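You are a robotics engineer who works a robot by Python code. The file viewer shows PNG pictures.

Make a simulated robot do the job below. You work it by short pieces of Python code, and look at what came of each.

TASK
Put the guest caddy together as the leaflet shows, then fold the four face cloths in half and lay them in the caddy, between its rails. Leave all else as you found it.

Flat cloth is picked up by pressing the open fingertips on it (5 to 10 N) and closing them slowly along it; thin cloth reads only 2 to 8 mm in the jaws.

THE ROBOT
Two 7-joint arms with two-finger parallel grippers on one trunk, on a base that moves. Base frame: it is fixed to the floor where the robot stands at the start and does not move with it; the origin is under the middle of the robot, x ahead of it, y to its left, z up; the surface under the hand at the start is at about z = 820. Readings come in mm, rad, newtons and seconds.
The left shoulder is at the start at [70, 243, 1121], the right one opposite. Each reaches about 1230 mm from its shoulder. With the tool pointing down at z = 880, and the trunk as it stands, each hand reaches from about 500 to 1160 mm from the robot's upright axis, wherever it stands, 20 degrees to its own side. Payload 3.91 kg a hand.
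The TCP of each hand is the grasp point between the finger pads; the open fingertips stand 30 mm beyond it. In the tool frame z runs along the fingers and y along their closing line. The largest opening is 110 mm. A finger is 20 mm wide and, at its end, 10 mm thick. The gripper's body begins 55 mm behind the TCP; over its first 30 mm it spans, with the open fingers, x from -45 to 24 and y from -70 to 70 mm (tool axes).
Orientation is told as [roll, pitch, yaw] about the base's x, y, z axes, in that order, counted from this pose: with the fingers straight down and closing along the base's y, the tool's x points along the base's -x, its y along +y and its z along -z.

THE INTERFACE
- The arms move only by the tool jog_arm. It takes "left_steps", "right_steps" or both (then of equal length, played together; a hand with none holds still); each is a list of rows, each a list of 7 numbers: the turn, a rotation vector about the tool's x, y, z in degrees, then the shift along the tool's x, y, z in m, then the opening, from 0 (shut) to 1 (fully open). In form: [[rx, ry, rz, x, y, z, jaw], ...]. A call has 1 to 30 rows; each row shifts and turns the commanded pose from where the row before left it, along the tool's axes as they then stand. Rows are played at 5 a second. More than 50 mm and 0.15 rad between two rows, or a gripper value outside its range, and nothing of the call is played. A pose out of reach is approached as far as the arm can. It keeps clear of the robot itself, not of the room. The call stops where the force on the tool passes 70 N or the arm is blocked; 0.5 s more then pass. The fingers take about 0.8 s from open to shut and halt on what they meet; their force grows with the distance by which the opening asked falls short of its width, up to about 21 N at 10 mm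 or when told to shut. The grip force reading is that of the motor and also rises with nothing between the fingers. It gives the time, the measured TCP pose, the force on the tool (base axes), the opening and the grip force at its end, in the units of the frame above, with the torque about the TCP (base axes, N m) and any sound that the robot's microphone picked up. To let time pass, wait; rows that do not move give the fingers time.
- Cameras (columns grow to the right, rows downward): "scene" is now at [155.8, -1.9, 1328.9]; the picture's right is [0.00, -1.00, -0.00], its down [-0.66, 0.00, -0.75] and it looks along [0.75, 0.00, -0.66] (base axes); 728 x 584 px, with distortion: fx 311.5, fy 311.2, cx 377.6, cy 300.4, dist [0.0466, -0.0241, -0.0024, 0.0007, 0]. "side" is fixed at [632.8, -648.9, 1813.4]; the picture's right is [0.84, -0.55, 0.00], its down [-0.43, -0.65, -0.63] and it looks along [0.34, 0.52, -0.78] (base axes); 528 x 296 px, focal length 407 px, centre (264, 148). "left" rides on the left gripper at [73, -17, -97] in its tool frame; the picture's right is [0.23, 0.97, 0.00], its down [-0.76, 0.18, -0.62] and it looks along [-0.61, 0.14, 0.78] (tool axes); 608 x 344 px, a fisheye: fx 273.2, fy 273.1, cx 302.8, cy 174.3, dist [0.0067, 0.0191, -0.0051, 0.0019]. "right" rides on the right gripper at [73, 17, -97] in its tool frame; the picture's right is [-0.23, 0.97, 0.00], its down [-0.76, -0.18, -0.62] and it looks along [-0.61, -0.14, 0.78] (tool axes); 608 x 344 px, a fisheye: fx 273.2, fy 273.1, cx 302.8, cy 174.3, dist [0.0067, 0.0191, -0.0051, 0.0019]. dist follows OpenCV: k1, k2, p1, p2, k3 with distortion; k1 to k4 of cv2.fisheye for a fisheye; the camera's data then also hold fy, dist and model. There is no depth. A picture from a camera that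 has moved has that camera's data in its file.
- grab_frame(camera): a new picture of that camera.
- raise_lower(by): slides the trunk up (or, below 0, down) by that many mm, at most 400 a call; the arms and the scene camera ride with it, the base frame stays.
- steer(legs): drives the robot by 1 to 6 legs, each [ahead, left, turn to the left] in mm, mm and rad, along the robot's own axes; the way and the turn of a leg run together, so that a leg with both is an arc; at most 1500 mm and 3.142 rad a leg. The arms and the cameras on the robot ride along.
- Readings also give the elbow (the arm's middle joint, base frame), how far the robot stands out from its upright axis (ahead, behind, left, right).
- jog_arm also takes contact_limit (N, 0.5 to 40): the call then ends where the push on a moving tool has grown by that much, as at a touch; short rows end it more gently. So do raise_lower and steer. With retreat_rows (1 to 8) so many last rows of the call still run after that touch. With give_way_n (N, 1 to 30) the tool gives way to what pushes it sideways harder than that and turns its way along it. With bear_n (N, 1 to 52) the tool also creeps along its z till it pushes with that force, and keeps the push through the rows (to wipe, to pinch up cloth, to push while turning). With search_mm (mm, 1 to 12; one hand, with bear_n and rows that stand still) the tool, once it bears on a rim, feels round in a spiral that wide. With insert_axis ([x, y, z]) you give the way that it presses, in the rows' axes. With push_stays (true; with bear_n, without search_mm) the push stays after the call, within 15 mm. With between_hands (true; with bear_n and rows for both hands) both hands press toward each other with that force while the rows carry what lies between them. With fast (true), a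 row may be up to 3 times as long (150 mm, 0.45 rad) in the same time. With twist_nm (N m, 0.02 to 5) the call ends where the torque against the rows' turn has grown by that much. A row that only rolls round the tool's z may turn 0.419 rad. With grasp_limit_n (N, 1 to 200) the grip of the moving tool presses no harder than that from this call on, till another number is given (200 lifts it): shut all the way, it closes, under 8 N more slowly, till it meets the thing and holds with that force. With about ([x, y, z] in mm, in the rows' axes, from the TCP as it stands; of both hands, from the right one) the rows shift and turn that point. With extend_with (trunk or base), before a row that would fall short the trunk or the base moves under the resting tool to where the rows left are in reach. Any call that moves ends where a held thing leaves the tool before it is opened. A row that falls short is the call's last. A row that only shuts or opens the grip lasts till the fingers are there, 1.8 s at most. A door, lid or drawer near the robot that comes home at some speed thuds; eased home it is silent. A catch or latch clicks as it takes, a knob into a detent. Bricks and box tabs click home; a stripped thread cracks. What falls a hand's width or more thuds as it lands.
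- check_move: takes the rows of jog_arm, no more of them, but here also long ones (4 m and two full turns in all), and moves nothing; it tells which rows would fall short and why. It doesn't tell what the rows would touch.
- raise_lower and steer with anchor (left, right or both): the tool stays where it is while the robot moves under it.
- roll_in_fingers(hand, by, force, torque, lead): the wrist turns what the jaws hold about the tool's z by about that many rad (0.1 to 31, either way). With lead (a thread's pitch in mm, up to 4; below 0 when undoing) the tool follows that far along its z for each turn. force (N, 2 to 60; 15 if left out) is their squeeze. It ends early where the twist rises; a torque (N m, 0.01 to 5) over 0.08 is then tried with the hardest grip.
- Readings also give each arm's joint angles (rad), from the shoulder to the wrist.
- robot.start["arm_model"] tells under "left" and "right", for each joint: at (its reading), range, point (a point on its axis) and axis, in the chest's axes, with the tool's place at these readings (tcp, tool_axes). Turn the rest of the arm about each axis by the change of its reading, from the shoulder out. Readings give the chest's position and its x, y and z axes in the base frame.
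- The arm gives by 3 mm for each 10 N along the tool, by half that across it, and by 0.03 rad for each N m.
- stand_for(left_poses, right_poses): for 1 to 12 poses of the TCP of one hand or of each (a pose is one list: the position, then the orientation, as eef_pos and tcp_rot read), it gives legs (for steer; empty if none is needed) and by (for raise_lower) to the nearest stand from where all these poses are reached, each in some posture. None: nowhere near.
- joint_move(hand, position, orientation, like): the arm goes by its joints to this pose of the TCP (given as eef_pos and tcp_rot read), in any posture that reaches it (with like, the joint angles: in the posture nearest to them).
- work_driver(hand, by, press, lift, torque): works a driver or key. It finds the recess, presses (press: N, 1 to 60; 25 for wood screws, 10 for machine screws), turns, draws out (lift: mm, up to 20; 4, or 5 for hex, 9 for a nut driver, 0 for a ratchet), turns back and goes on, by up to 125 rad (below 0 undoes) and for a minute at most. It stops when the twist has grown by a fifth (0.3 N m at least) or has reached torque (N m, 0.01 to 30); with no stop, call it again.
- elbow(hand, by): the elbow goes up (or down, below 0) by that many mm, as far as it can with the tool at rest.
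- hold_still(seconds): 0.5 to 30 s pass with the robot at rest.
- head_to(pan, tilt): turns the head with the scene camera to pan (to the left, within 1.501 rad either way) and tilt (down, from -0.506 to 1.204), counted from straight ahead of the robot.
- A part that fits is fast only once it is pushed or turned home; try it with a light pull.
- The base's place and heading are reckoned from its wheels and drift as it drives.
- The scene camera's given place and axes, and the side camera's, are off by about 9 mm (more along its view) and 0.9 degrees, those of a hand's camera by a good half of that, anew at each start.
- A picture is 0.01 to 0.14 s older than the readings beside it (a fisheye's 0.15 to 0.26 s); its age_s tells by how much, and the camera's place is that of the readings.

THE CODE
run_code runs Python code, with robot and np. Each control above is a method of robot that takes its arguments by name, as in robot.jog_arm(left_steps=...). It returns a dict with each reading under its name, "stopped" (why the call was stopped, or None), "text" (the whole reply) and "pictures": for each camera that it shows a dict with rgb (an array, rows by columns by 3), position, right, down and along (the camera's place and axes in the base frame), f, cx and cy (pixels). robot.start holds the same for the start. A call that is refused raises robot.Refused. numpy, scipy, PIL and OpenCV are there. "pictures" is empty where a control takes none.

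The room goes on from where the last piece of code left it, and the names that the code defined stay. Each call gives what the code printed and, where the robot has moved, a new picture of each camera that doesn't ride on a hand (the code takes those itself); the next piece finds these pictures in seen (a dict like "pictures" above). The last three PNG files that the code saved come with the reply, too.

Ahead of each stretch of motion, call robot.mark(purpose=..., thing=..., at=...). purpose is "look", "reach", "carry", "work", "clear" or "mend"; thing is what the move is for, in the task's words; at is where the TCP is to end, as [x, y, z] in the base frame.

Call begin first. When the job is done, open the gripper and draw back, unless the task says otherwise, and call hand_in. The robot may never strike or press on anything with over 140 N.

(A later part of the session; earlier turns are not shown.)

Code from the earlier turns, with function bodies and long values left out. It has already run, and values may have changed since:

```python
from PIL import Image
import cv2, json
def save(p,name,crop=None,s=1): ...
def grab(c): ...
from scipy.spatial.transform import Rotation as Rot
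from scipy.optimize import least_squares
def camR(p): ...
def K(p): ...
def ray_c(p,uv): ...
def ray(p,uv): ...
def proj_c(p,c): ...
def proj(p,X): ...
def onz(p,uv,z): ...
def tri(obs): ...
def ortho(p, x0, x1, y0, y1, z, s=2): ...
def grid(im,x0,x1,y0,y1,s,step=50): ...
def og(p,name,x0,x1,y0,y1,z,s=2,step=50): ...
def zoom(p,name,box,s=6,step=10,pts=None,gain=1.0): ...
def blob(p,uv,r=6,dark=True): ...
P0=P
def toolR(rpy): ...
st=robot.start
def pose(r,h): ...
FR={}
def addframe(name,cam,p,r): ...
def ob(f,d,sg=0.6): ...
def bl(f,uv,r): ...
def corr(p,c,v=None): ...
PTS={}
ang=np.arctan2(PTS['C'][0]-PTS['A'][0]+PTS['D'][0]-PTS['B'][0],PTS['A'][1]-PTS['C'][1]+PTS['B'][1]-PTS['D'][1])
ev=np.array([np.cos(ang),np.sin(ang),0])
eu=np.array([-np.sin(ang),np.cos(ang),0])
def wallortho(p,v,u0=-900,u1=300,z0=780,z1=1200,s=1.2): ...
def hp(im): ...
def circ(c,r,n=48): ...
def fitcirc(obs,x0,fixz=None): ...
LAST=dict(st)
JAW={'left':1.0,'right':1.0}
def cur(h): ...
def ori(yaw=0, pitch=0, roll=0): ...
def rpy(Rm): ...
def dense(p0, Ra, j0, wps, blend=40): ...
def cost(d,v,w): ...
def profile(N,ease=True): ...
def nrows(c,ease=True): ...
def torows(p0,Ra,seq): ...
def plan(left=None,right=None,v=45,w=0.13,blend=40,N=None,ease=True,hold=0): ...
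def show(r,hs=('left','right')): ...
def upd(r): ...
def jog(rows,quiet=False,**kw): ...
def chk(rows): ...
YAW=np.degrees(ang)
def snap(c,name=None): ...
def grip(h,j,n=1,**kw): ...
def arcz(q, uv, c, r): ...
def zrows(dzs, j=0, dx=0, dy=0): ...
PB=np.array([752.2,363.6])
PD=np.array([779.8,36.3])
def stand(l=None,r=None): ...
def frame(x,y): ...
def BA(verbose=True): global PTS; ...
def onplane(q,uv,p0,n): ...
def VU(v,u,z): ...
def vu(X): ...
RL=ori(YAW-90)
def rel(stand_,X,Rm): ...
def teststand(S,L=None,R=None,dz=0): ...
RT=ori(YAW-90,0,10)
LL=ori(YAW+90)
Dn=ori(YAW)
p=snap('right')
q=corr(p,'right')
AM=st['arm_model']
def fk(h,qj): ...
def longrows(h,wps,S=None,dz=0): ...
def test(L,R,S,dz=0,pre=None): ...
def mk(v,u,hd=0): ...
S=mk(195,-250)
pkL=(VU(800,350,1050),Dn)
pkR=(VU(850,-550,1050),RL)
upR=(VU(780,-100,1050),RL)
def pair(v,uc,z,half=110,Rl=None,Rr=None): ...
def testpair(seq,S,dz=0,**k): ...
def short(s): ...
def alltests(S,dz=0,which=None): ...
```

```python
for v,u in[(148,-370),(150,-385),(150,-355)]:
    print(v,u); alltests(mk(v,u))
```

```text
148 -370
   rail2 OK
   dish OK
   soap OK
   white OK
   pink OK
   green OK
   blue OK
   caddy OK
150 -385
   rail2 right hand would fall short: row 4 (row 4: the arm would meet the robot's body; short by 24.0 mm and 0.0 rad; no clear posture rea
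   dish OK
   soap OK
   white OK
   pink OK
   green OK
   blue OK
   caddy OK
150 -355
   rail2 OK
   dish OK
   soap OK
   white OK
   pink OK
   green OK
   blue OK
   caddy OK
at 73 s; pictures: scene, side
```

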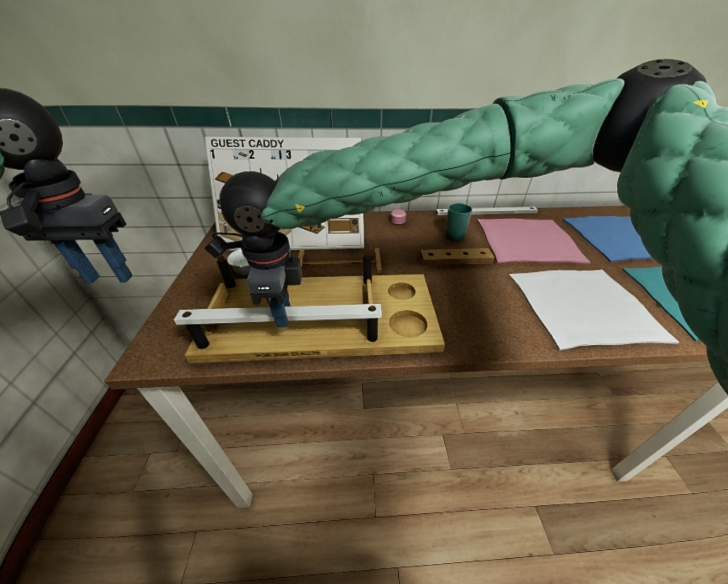

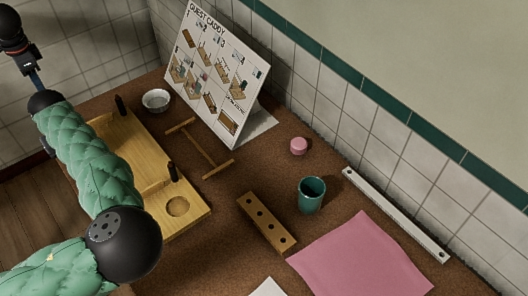

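```python
robot.mark(purpose='clear',thing='rail',at=[577,183,1010])
r=jog({'right_steps':zrows([-7])+zrows([0],j=0.38)},quiet=True)
t,_=cur('right')
r=jog(plan(right=[((t[0],t[1],1015),RL)]))
s=snap('scene','S3')
S2=mk(148,-352); b0=np.array(LAST['robot x, y, heading']); th=S2[2]-b0[2]
d=Rot.from_euler('z',-(b0[2]+th/2)).apply([S2[0]-b0[0],S2[1]-b0[1],0])
robot.mark(purpose='reach',thing='rail',at=[1236,-375,851])
r=upd(robot.steer(legs=[[float(d[0]),float(d[1]),float(th)]])); show(r); print(r['robot x, y, heading'],S2,r['chest position'])
```

```text
right [576.5, 181.8, 1015.1] [  0.29   0.   -85.08] F [0.0, -0.2, 0.0] T [0.03, 0.0, 0.0] gap 41.3 0.0 elb [582.0, -319.0, 1279.0]
t 75.3 stopped: None {"right joints allow a turn about the tool's z of": [3.665, -2.967]}
left [697.1, 167.5, 1029.8] [ 0.11  0.   10.43] F [0.2, -0.2, 0.3] T [0.02, 0.03, 0.0] gap 40.0 0.0 elb [293.0, 456.0, 1143.0]
right [733.1, -93.2, 1014.8] [  0.29   0.   -79.58] F [-0.4, -0.2, 0.3] T [0.03, -0.04, 0.01] gap 41.3 0.1 elb [786.0, -591.0, 1279.0]
t 78.4 stopped: None 
[175.7, -331.1, 0.092] (np.float64(178.3279047843205), np.float64(-337.64946079511856), np.float64(0.08789502218784843)) [185.3, -323.0, 1117.5]
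at 78 s; pictures: scene, side
```

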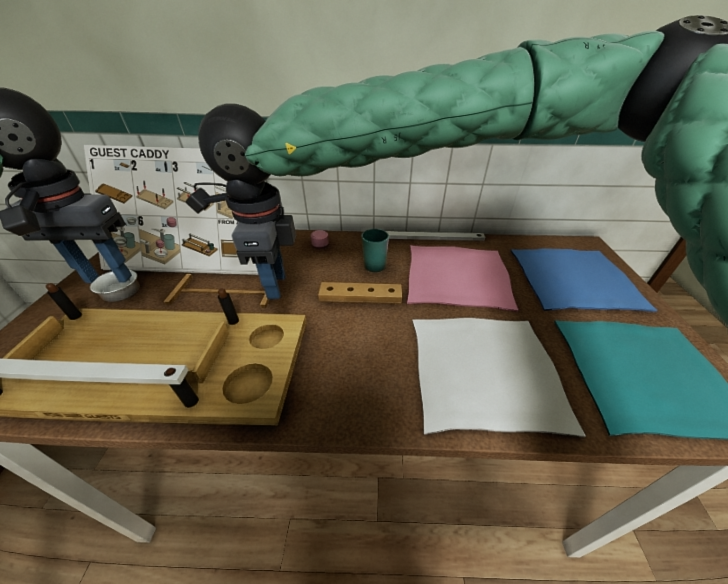

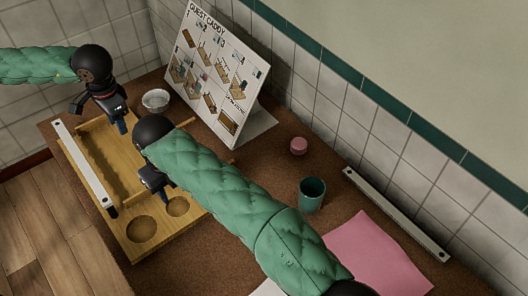

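```python
s=snap('scene'); pl=snap('left'); pr=snap('right')
names=['tFR','tNR','tFL','p1f','p2f','kNL','kFL','kNR','wFL','wFR','wNL','wNR','gFL','gNL','gFR','pFL','pFR','pNL','pNR','bNL','H1','H2','H3','r2R','lfR']
Wp=np.array([PTS[k] for k in names])
zoom(s,'a.png',(150,220,450,440),5,pts=proj(corr(s,'scene'),Wp),gain=1.2)
zoom(s,'b.png',(400,220,728,445),4.5,pts=proj(corr(s,'scene'),Wp),gain=1.2)
zoom(pr,'c.png',(150,0,608,260),3.3,pts=proj(corr(pr,'right'),Wp),gain=1.0)
print({k:v.round(1) for k,v in zip(names,proj(corr(s,'scene'),Wp))})
```

```text
{'tFR': array([308.4, 313.4]), 'tNR': array([279.2, 415.5]), 'tFL': array([ 76.9, 306.1]), 'p1f': array([332.7, 287.4]), 'p2f': array([353.1, 288. ]), 'kNL': array([321. , 293.7]), 'kFL': array([324.1, 280.9]), 'kNR': array([404.7, 296.1]), 'wFL': array([415. , 318.4]), 'wFR': array([531.2, 319.8]), 'wNL': array([427.2, 431.9]), 'wNR': array([589. , 435.1]), 'gFL': array([557.4, 319.5]), 'gNL': array([611.9, 433.9]), 'gFR': array([680., 327.]), 'pFL': array([411.9, 244.8]), 'pFR': array([500.1, 250.1]), 'pNL': array([409.6, 301.9]), 'pNR': array([521., 310.]), 'bNL': array([546.3, 309.4]), 'H1': array([192.1, 272.2]), 'H2': array([170. , 300.2]), 'H3': array([278.1, 275.2]), 'r2R': array([481.1, 234.3]), 'lfR': array([266.1, 273.2])}
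at 78 s; pictures: a.png, b.png, c.png
```

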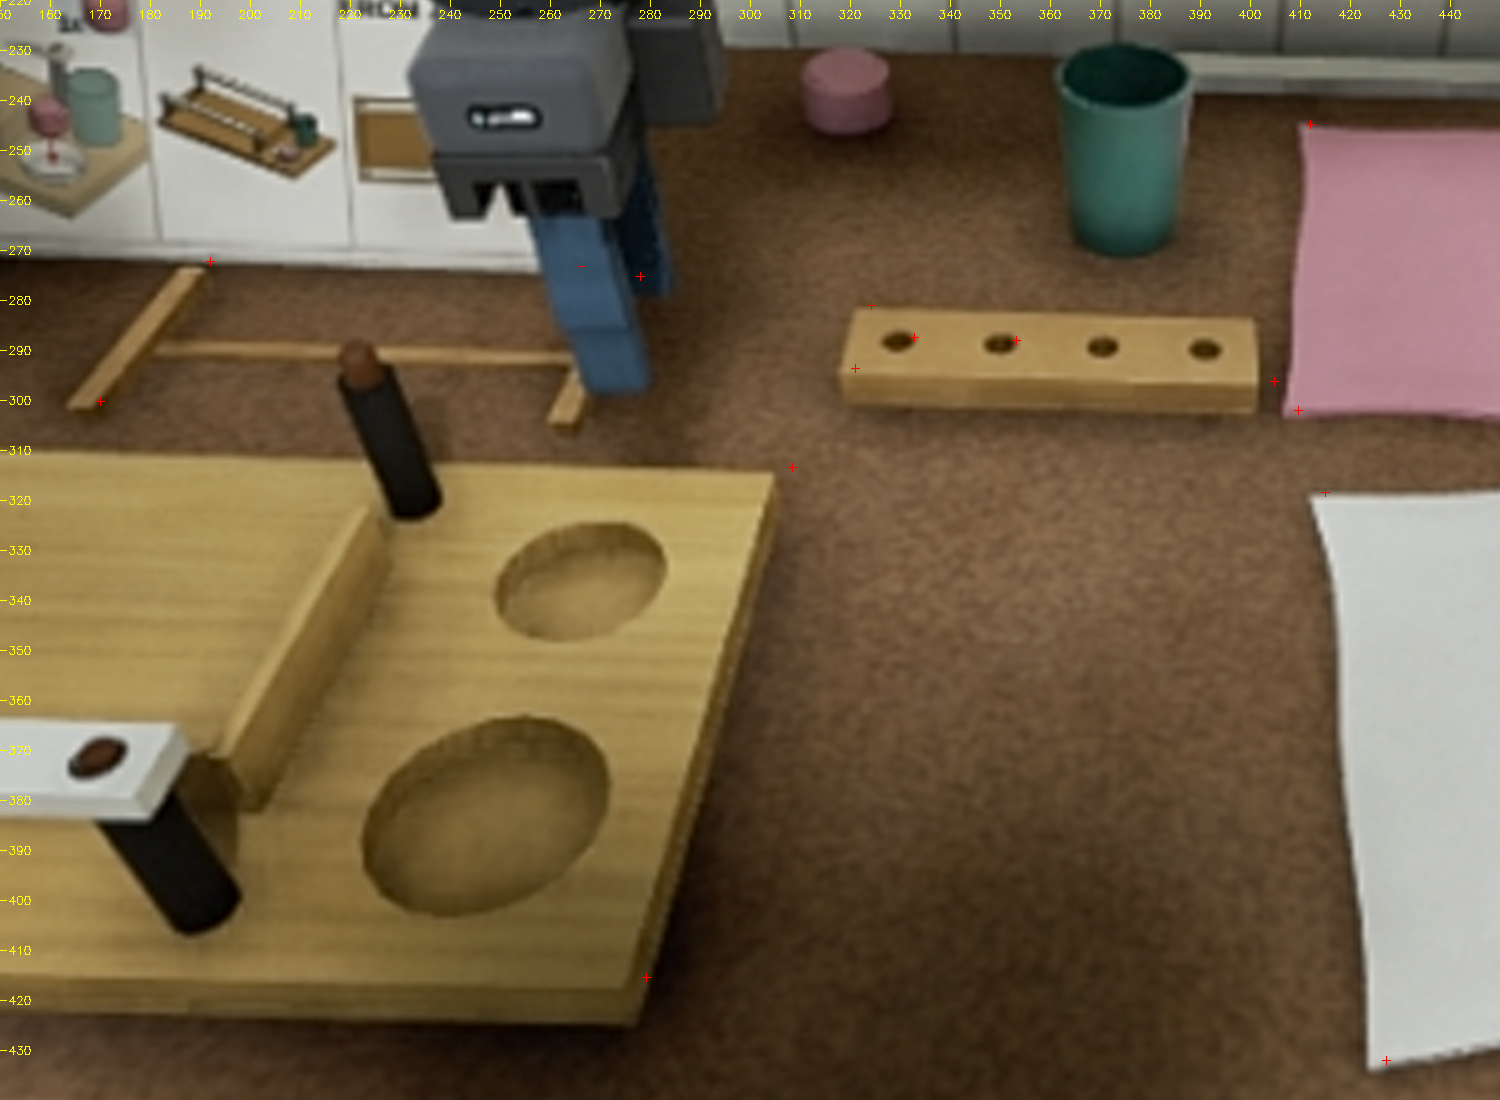

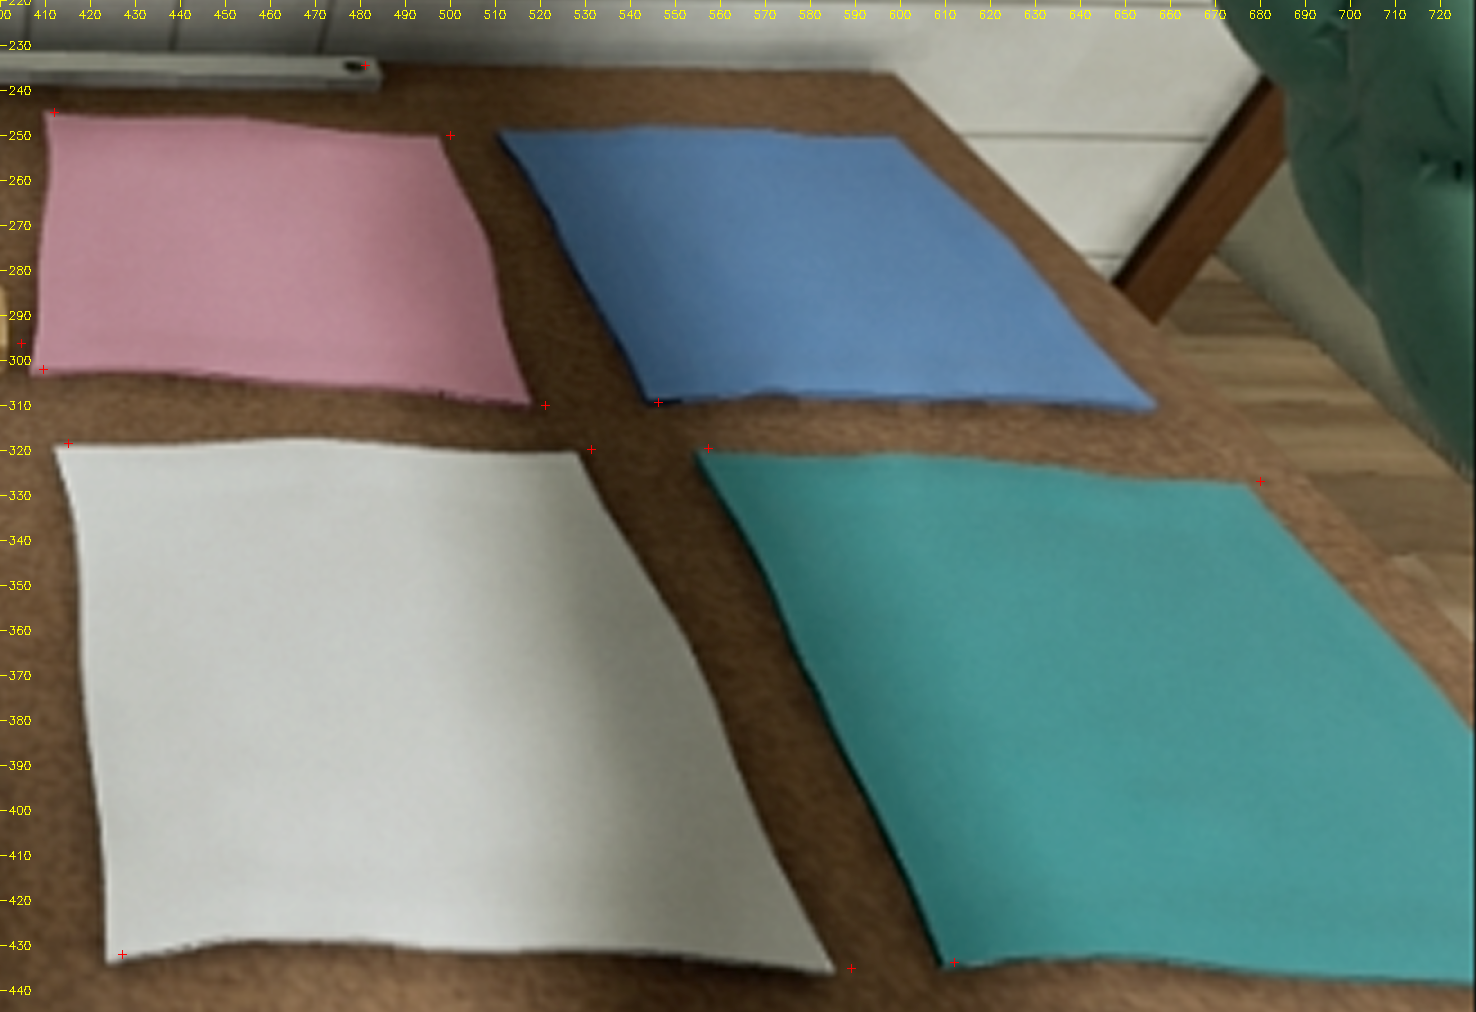

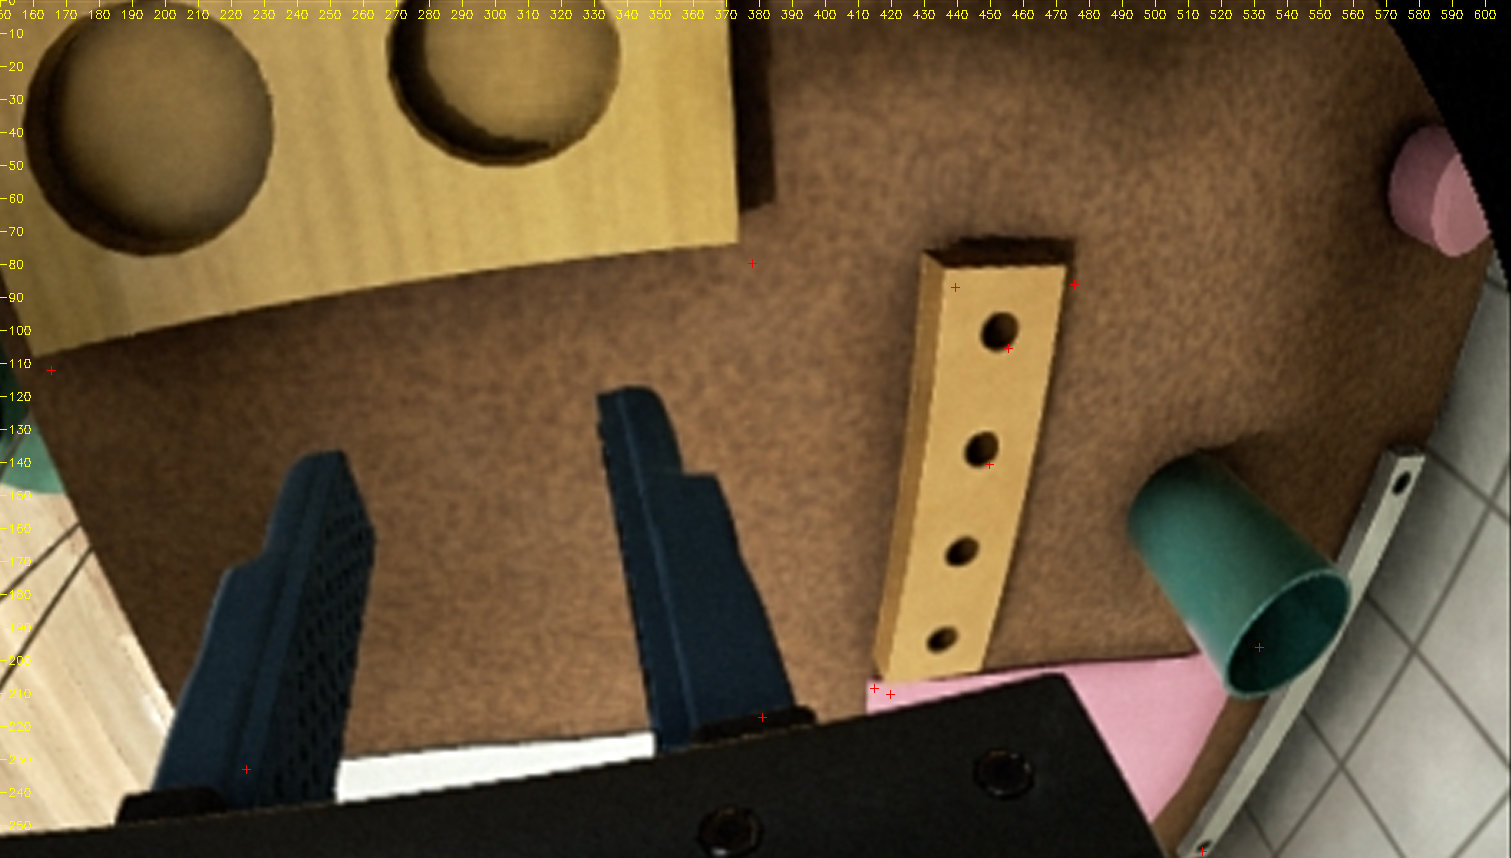

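```python
o_s={'tFR':(305.2,314.7),'tNR':(275.7,417.8),'p1f':(329.6,288.2),'p2f':(350,288.7),'kNL':(317.8,294.6),'kFL':(321,281.6),'kNR':(401.8,296.7),'wFL':(411.8,319),'wFR':(528.3,320.5),'wNL':(423.8,434),'wNR':(585.6,436.3),'gFL':(554.3,320.2),'gNL':(609.3,435),'gFR':(677.5,327.6),'pFL':(409.7,245),'pFR':(497.6,250.2),'pNL':(406.8,303),'pNR':(518,310.3),'bNL':(543.7,309.6),'H2':(166.5,301.5),'H1':(189,273.3),'r2R':(478.5,234.6)}
o_r={'tFR':(373.6,73.5),'tNR':(160.3,108.3),'p1f':(452.8,100.2),'p2f':(447.4,136.2),'kNL':(436,80.8),'kFL':(472.7,80.3),'kNR':(418,206.7),'r2L':(574.7,146.3)}
PIV=np.array([178.,-335,0])
def Tapply(D,X): return Rot.from_euler('z',D[2]).apply(np.array(X,float)-PIV)+PIV+[D[0],D[1],0]
def Tcam(D,p):
    q=dict(p); Rz=Rot.from_euler('z',D[2]); q['position']=Tapply(D,p['position'])
    for k in('right','down','along'): q[k]=Rz.apply(np.array(p[k],float))
    return q
def resD(D):
    return np.concatenate([(proj(corr(Tcam(D,p_),c),[PTS[k] for k in o])-np.array(list(o.values()))).ravel() for p_,c,o in((s,'scene',o_s),(pr,'right',o_r))])
sol=least_squares(resD,[0,0,0],x_scale=[1,1,.001],loss='soft_l1'); DRIFT=sol.x; print(DRIFT[:2],np.degrees(DRIFT[2]),sol.fun.round(1))
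def pose(r,h):
    return Tapply(DRIFT,r[h+'_eef_pos']),Rot.from_euler('z',DRIFT[2]).as_matrix()@toolR(r[h+'_tcp_rot'])
def snap(c,name=None):
    p=robot.grab_frame(camera=c)['pictures'][c]
    if c!='side': p=Tcam(DRIFT,p)
    if name: addframe(name,c,p,LAST)
    return p
def told(X): return [float(x) for x in Rot.from_euler('z',-DRIFT[2]).apply(np.array(X,float)-PIV-[DRIFT[0],DRIFT[1],0])+PIV]
def mark(purpose,thing,at): robot.mark(purpose=purpose,thing=thing,at=told(at))
def show(r,hs=('left','right')):
    for h in hs:
        t,Rm=pose(r,h); print(h,'vuz',vu(t).round(1),'rpy',np.degrees(rpy(Rm)).round(2),'F',r[h+'_contact_force'],r.get(h+'_mean force',''),'T',r[h+'_ft_torque'],'gap',r[h+'_finger_gap'],r[h+'_gripper_force'],'elb',r[h+'_elbow'])
    ex={k:v for k,v in r.items() if k not in st and k not in('pictures','text') and 'mean force' not in k and 'joints allow' not in k and not k.startswith('stopped in')}
    print('t',r['t'],'stopped:',r['stopped'],ex if ex else '')
s=snap('scene','S4'); pr=snap('right','R8'); pl=snap('left','L8'); sd=snap('side','D4')
qs=corr(s,'scene'); qr=corr(pr,'right'); ql=corr(pl,'left'); qd=corr(sd,'side')
print('r2L',tri([(qr,(574.7,146.3)),(qd,(349,171.3))]),'r2R',tri([(qs,(478.5,234.6)),(qd,(441.3,254))]),PTS['r2L'],PTS['r2R'])
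print('small',fitcirc([(qr,[(267.5,20),(337.7,13),(302,50.2),(280,42),(326,40)]),(qs,[(249,339),(283.5,333),(272,324),(260,348.3)])],[747,-47,845,33],845))
print('big',fitcirc([(qr,[(157.3,38),(232.8,38),(195,77.5),(195,0.5)]),(qs,[(222.2,388),(272,378),(255,363),(240,403)])],[637,-57,845,41],845))
print('tumbler',fitcirc([(qs,[(361,235),(388.3,236),(374.5,228.5),(374.5,241.8)]),(qr,[(520.5,200),(559.5,182),(549,171.3),(529,211.5)]),(qd,[(298.3,187),(325.5,187.5),(312,175.5),(311.5,197.7)])],[1063,-230,911,35]))
zoom(pl,'a.png',(0,0,608,260),2.5,step=20,pts=proj(ql,[(*PB,928),(*PD,928),(*PB,845),(*PD,845),PTS['tFL'],PTS['tFR']]))
```

```text
[ 4.16 -4.04] -0.21138768836382837 [-0.3  0.  -1.   0.2 -0.1  0.2  0.   0.3 -0.1  0.2 -0.1  0.3 -0.   0.3  0.3  0.4  0.2  0.  -0.  -0.1  0.5  0.3  0.4 -0.  -0.3  0.2 -0.2 -0.3 -0.3  0.3 -0.
  0.3 -0.  -0.2  0.3  0.4 -0.1  0.4 -0.9  0.2 -0.9  0.1  0.1  0.1  0.1  0.5  0.4  0.   0.3  0.1  0.3 -0.2  0.5  0.7  0.5  0.1  0.2  0.8  0.3 -0.6]
r2L (array([1226.  , -210.99,  830.92]), [array([ 0.1, -0. ]), array([-0. ,  0.1])]) r2R (array([1254.73, -539.16,  831.78]), [array([0.1, 0. ]), array([-0. , -0.1])]) [1226.88 -210.2   830.14] [1254.74 -539.3   831.55]
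small (array([747.14, -47.95, 845.  ,  32.93]), np.float64(1.4592998965419213))
big (array([638.01, -57.69, 845.  ,  40.82]), np.float64(0.7491359212598212))
tumbler (array([1062.21, -231.21,  913.81,   35.78]), np.float64(2.3836039947005006))
at 78 s; pictures: a.png
```

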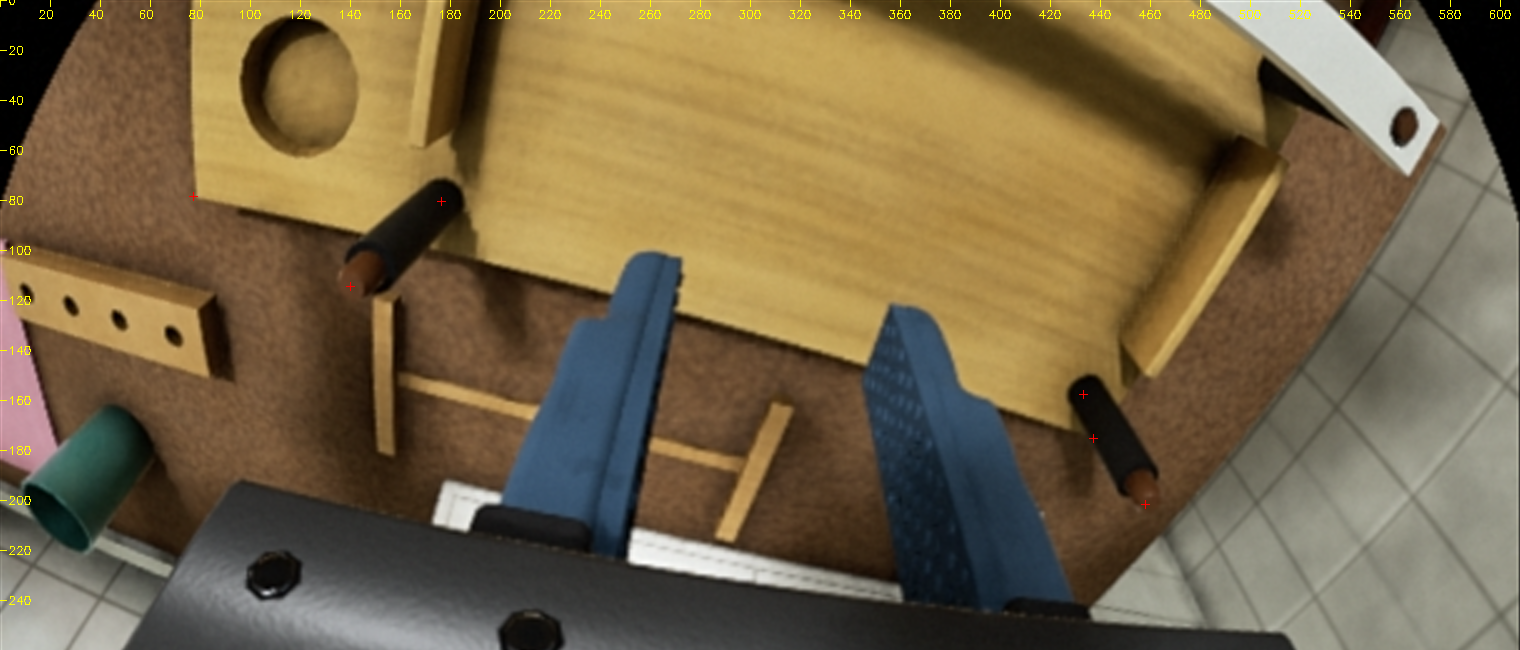

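```python
best=[]
for v in np.arange(1244,1266,1.0):
    a=hp(wallortho(corr(P0['scene'],'scene'),v,-620,-150,880,1080,1)); b=hp(wallortho(corr(P0['side'],'side'),v,-620,-150,880,1080,1))
    best.append((float((a*b).sum()/np.sqrt((a*a).sum()*(b*b).sum())),v))
print('wall',max(best), vu([1226.3,-210.7,0]),vu([1254.7,-539.2,0]))
# body half width from the scene picture of the left gripper
F=FR['scene0']; q0=corr(F['p'],'scene'); t0,R0_=F['pose']['left']
print('body edge in tool',(onplane(q0,[(310,141.5),(246.5,140),(312.5,120),(242,112)],t0+R0_@[23,0,0],R0_[:,0])-t0)@R0_)
def tipto(tip,Rm): return np.array(tip)-Rm[:,2]*30
R8=ori(YAW-90,0,8)
mark('reach','rail',VU(1186,-482.4,851))
rows=plan(right=[(VU(1100,-440,1015),R8,0.44),(tipto(VU(1183,-482.4,915),R8),)],left=[(VU(775,395,1030),ori(YAW))],blend=60); chk(rows)
r=jog(rows)
p=snap('right','R9'); q=corr(p,'right'); zoom(p,'a.png',(100,0,608,280),3,gain=1.2,pts=proj(q,[PTS['r2R'],VU(1203,-482.4,831.5),VU(1190,-450,831.5),VU(1216,-450,831.5),VU(1190,-560,831.5),VU(1216,-560,831.5),PTS['pFR']]))
```

```text
wall (0.9653345346450806, np.float64(1254.0)) [1203.07 -317.53    0.  ] [1202.52 -647.26    0.  ]
body edge in tool [[ 23.   -55.73 -56.97]
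 [ 23.    56.12 -56.33]
 [ 23.   -64.42 -90.06]
 [ 23.    52.15 -98.68]]
15 rows: every row is in reach
left vuz [ 774.2  394.8 1030.6] rpy [-0.17 -0.23  5.17] F [0.0, 0.0, 0.0]  T [0.0, -0.01, 0.0] gap 40.0 0.0 elb [228.0, 461.0, 1128.0]
right vuz [1178.9 -483.9  944.3] rpy [  7.79  -0.   -85.01] F [0.1, 0.4, -0.1]  T [-0.04, 0.02, -0.01] gap 47.4 0.0 elb [791.0, -695.0, 1180.0]
t 81.8 stopped: None
at 82 s; pictures: scene, side, a.png
```

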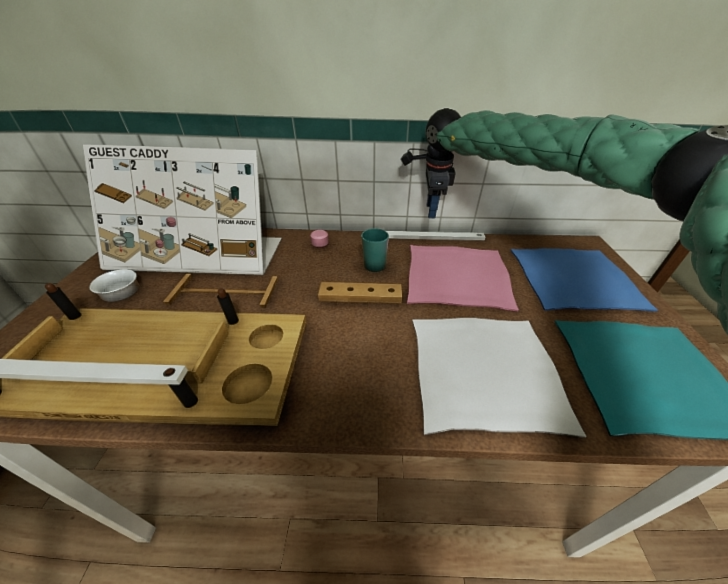

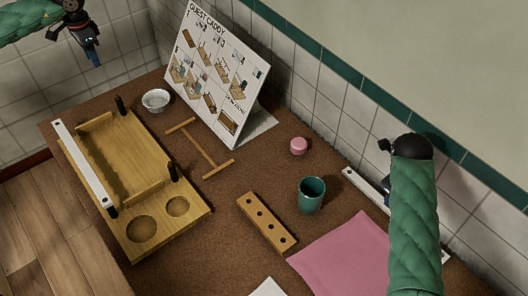

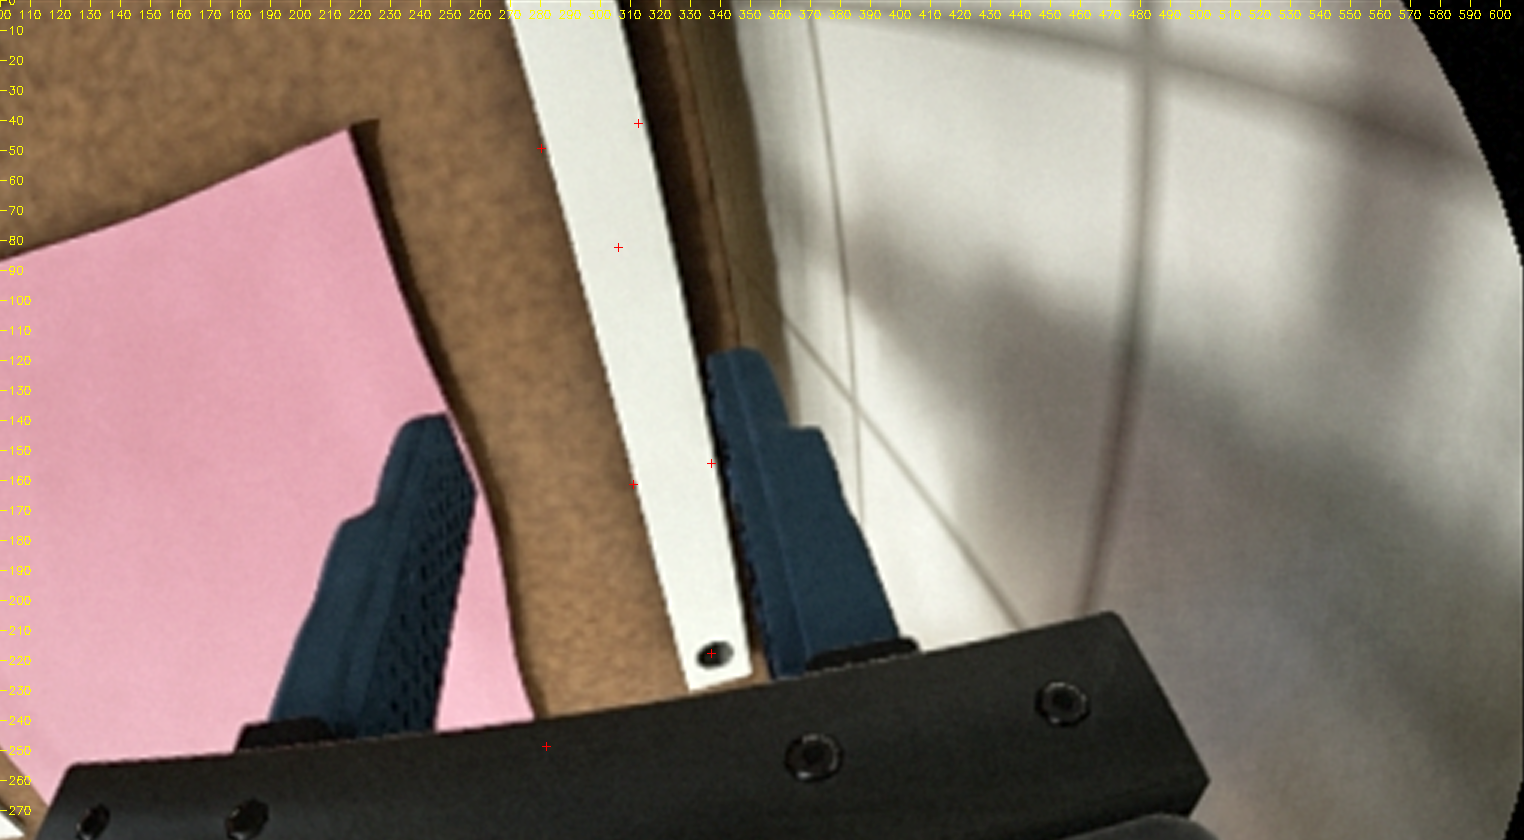

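```python
E=onz(q,[(270.5,2),(305.3,2),(297,100),(329,100),(323.5,205),(346,205),(338.3,218.2),(216,42.5)],831.5); print(E@np.c_[ev,eu])
vr=(E[:6]@ev).mean(); ur=E[6]@eu+164.8; print(vr,ur)
ur=0.5*(ur+(-482.4))
def tilt(a): return ori(YAW-90,0,a)
def low(dv,a,zl,half=24+10): return (tipto(VU(vr+dv,ur,zl+half*np.sin(np.radians(a))),tilt(a)),tilt(a))
rows=plan(right=[low(-6,8,860),low(-6,8,824),low(-11,4,822),low(-17,0,821.5)],v=14,w=0.045,blend=[20,3,3]); chk(rows)
r=jog(rows,contact_limit=8)
p=snap('right'); zoom(p,'a.png',(100,0,608,280),3,gain=1.2)
```

```text
[[1192.52 -412.18]
 [1217.34 -418.65]
 [1192.21 -495.49]
 [1218.64 -503.06]
 [1191.16 -621.24]
 [1215.78 -630.86]
 [1204.12 -648.9 ]
 [1144.68 -429.48]]
1204.6084898566812 -484.0976686099903
12 rows: every row is in reach
right vuz [1188.  -482.4  851.2] rpy [  0.11   0.   -85.01] F [-0.1, -0.2, 0.0]  T [0.03, -0.01, 0.0] gap 47.4 0.5 elb [804.0, -654.0, 1123.0]
t 86.6 stopped: None
at 87 s; pictures: scene, side, a.png
```

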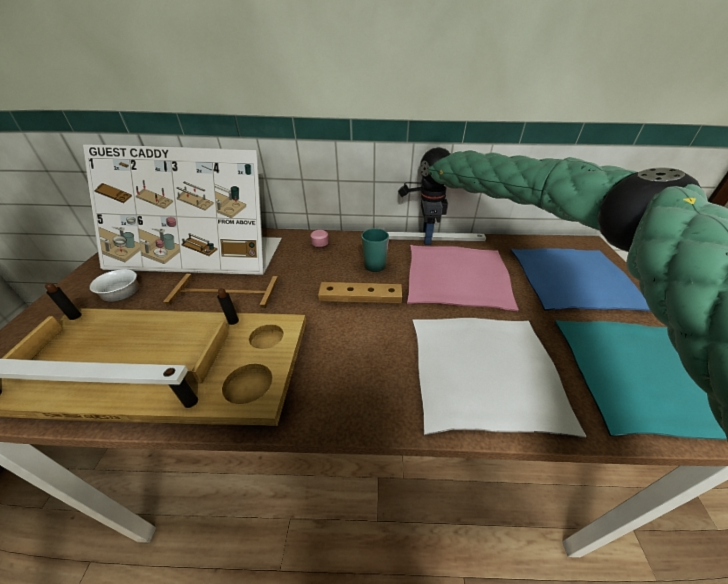

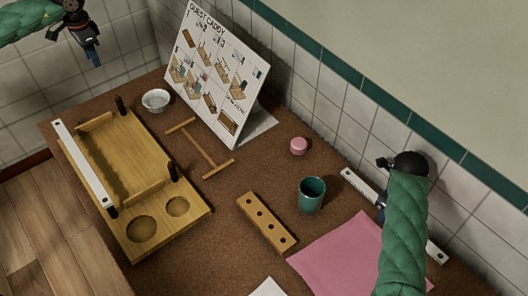

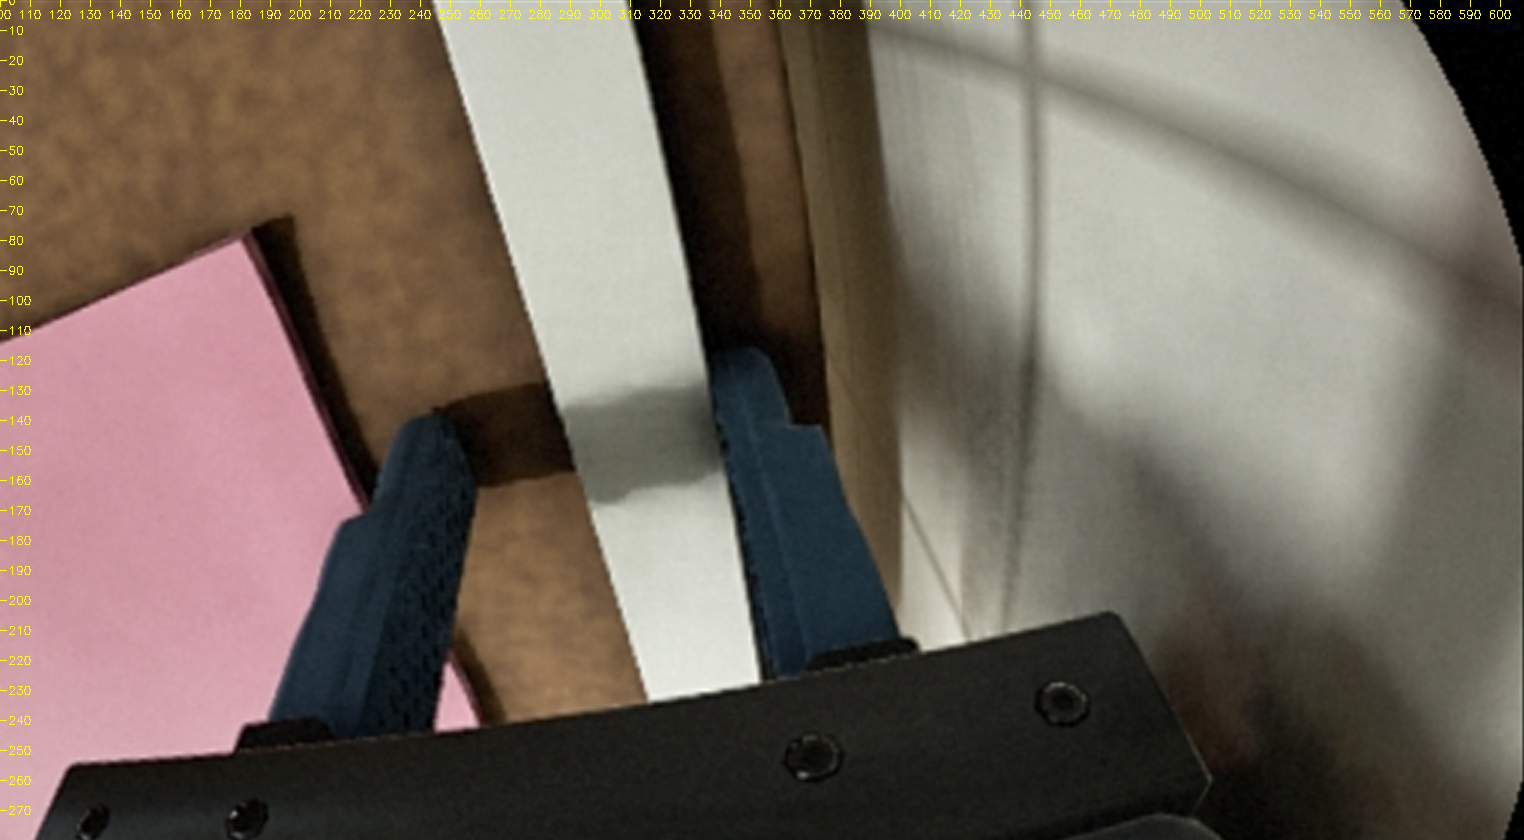

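```python
r=jog({'right_steps':[[0,0,0,0,0,0,j] for j in(0.36,0.28,0.2,0.0)]})
t,Rg=cur('right'); a=vu(t); print('top in tool z',t[2]-831.5)
sd=snap('side'); qd=corr(sd,'side'); print(onz(qd,[blob(sd,(347.8,172),4),blob(sd,(440,255.5),4)],831.5)@np.c_[ev,eu])
if LAST['right_finger_gap']>23:
    mid=(np.array([751.5,363.0])+np.array([779.6,35.8]))/2; m=vu([*mid,0]); print(m)
    mark('carry','rail',[*mid,946])
    rows=plan(right=[(VU(a[0]-2,a[1],a[2]+30),),(VU(1165,a[1],1000),RL),(VU(860,-330,1005),),(VU(m[0],m[1],1000),),(VU(m[0],m[1],968),)],blend=[10,50,100,25],v=45); chk(rows)
    r=jog(rows)
    pl=snap('left','L9'); ql=corr(pl,'left'); s=snap('scene','S5'); qs=corr(s,'scene'); sd=snap('side','D5'); qd=corr(sd,'side')
    t,Rg=cur('right'); Hs=[t+Rg@np.array([x,0,19.7]) for x in(164.7,-164.7)]; print([vu(h) for h in Hs])
    zoom(pl,'a.png',(0,0,304,170),5,gain=1.2,pts=proj(ql,Hs))
    a=zoom(s,None,(20,255,100,330),8,gain=1.3,pts=proj(qs,Hs)); b=zoom(s,None,(185,255,265,330),8,gain=1.3,pts=proj(qs,Hs))
    Image.fromarray(np.hstack([a,b])).save('b.png')
    zoom(sd,'c.png',(95,70,205,200),8,gain=1.3,pts=proj(qd,Hs))
```

```text
right vuz [1188.2 -482.4  852. ] rpy [  0.    -0.11 -85.01] F [-1.0, -0.2, 1.7] [-0.47, -0.24, 0.72] T [0.01, 0.01, -0.02] gap 25.3 19.9 elb [804.0, -653.0, 1123.0]
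t 88.2 stopped: None 
top in tool z 20.5
[[1208.94 -315.73]
 [1201.21 -648.76]]
[780.1  131.43   0.  ]
23 rows: every row is in reach
right vuz [778.8 131.4 968.3] rpy [  0.17   0.29 -85.01] F [-0.1, -0.3, -0.5]  T [0.04, -0.02, 0.01] gap 25.3 21.1 elb [735.0, -303.0, 1216.0]
t 93.3 stopped: None 
[array([778.98, 296.16, 949.42]), array([778.72, -33.24, 947.78])]
at 93 s; pictures: scene, side, a.png, b.png, c.png
```

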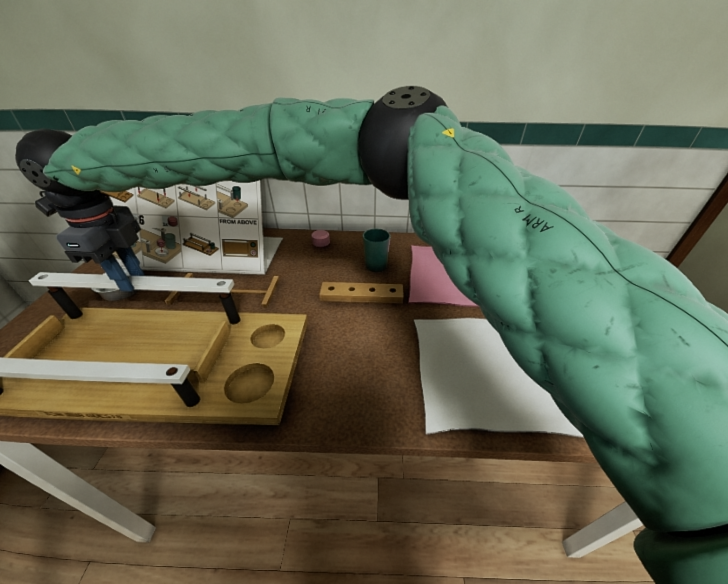

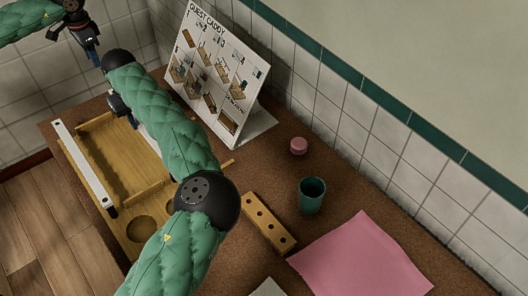

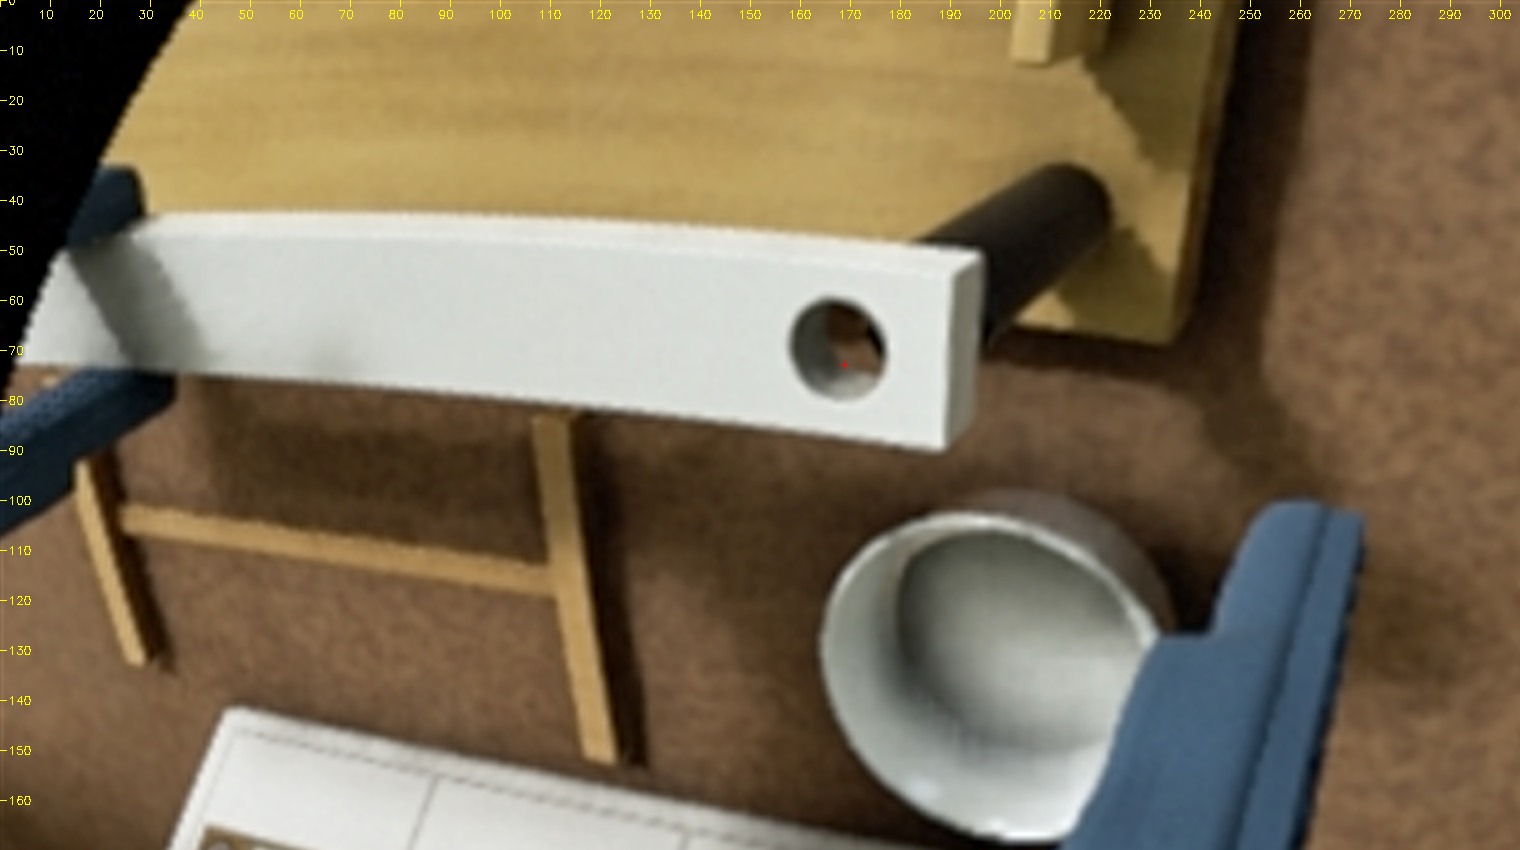

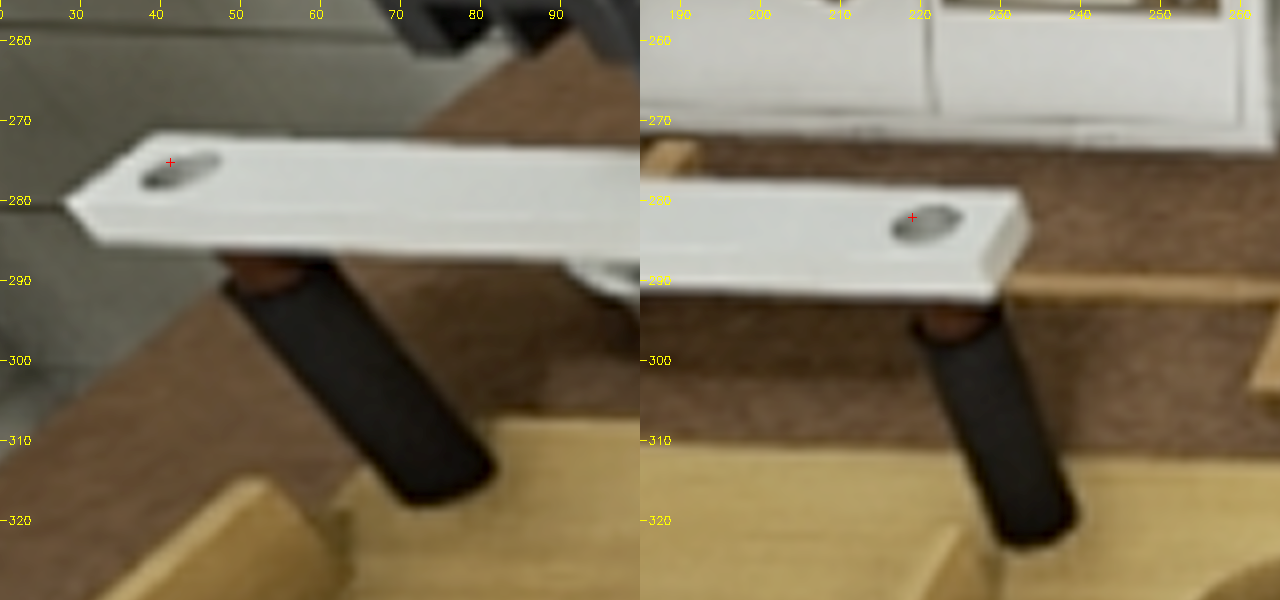

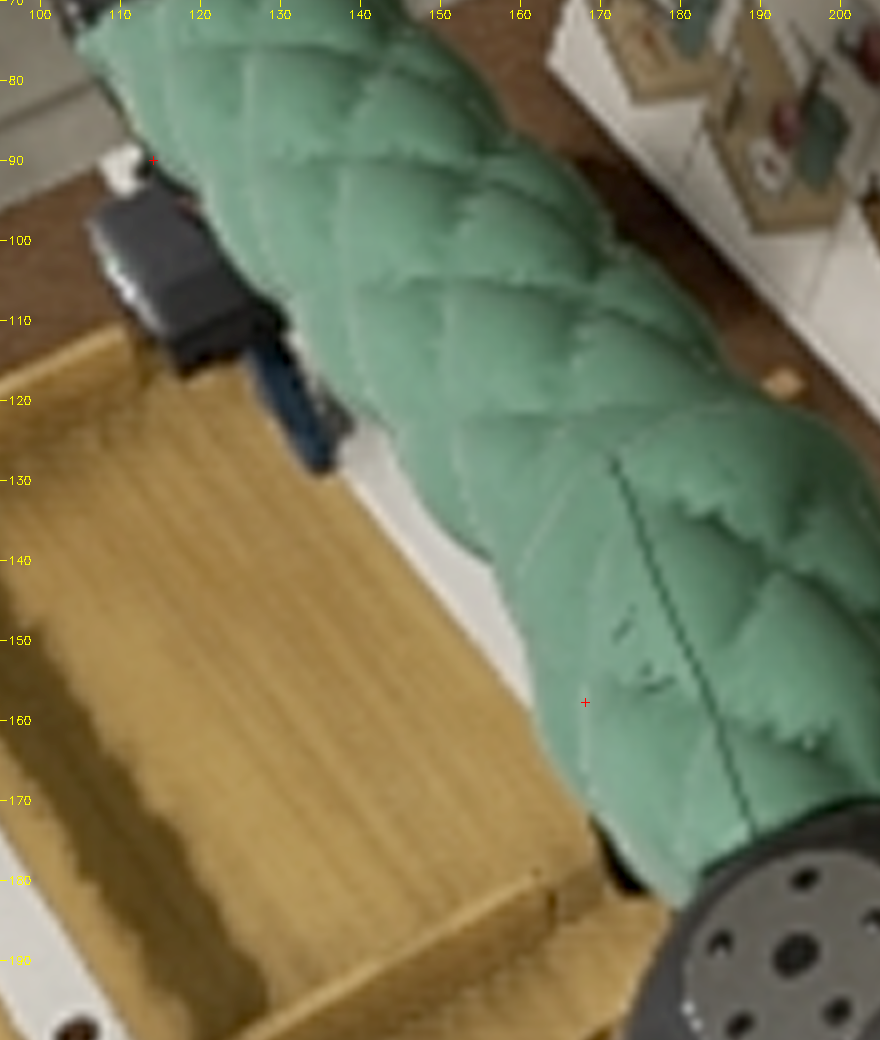

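```python
X,e=tri([(ql,(167.8,69.8)),(qs,(42.7,276.3)),(qd,(113.5,90.7))]); print('hole L',vu(X),e)
X,e=tri([(ql,(167.8,69.8)),(qs,(42.7,276.3))]); print('hole L',vu(X),e)
for z in(946.5,947.5,948.5): print(z,vu(onz(ql,[(167.8,69.8)],z)[0]),vu(onz(qs,[(42.7,276.3)],z)[0]),vu(onz(qs,[(220.8,283)],z)[0]))
print('hole dia',fitcirc([(ql,[(158,69),(177.6,70.5),(166.5,59.6),(169,80)])],[750,363,948,7.6],948))
def cyl(q,c,z0,z1,r): return proj(q,np.vstack([circ((*c,z0),r,16),circ((*c,z1),r,16)]))
def dots(im,box,s,pts,col=(255,0,0)):
    for u,v in pts: cv2.circle(im,(int(round((u-box[0])*s)),int(round((v-box[1])*s))),1,col,-1)
    return im
Bc=PTS['B'][:2]; Dc=PTS['D'][:2]
ims=[]
for pic,qq,box,c in[(s,qs,(35,275,90,325),Bc),(s,qs,(200,280,255,330),Dc),(pl,ql,(175,25,230,75),Bc)]:
    im=zoom(pic,None,box,9,gain=1.6); ims.append(dots(im,box,9,cyl(qq,c,845,914.5,10.7)))
Image.fromarray(np.hstack(ims)).save('a.png'); print(vu(PTS['B']),vu(PTS['D']))
```

```text
hole L [777.19 294.5  948.3 ] [array([-0.4, -0.1]), array([-1. ,  0.1]), array([0.4, 0.1])]
hole L [778.   294.17 947.47] [array([-0.3,  0.5]), array([-0.1,  0.2])]
946.5 [777.97 293.93 946.5 ] [779.78 296.01 946.5 ] [777.82 -36.6  946.5 ]
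947.5 [777.57 294.41 947.5 ] [778.53 294.31 947.5 ] [776.57 -37.41 947.5 ]
948.5 [777.18 294.88 948.5 ] [777.28 292.61 948.5 ] [775.32 -38.21 948.5 ]
hole dia (array([748.62, 361.65, 948.  ,   7.63]), np.float64(0.08432065829505753))
[779.37 295.26 845.08] [779.26 -33.31 844.99]
at 93 s; pictures: a.png
```

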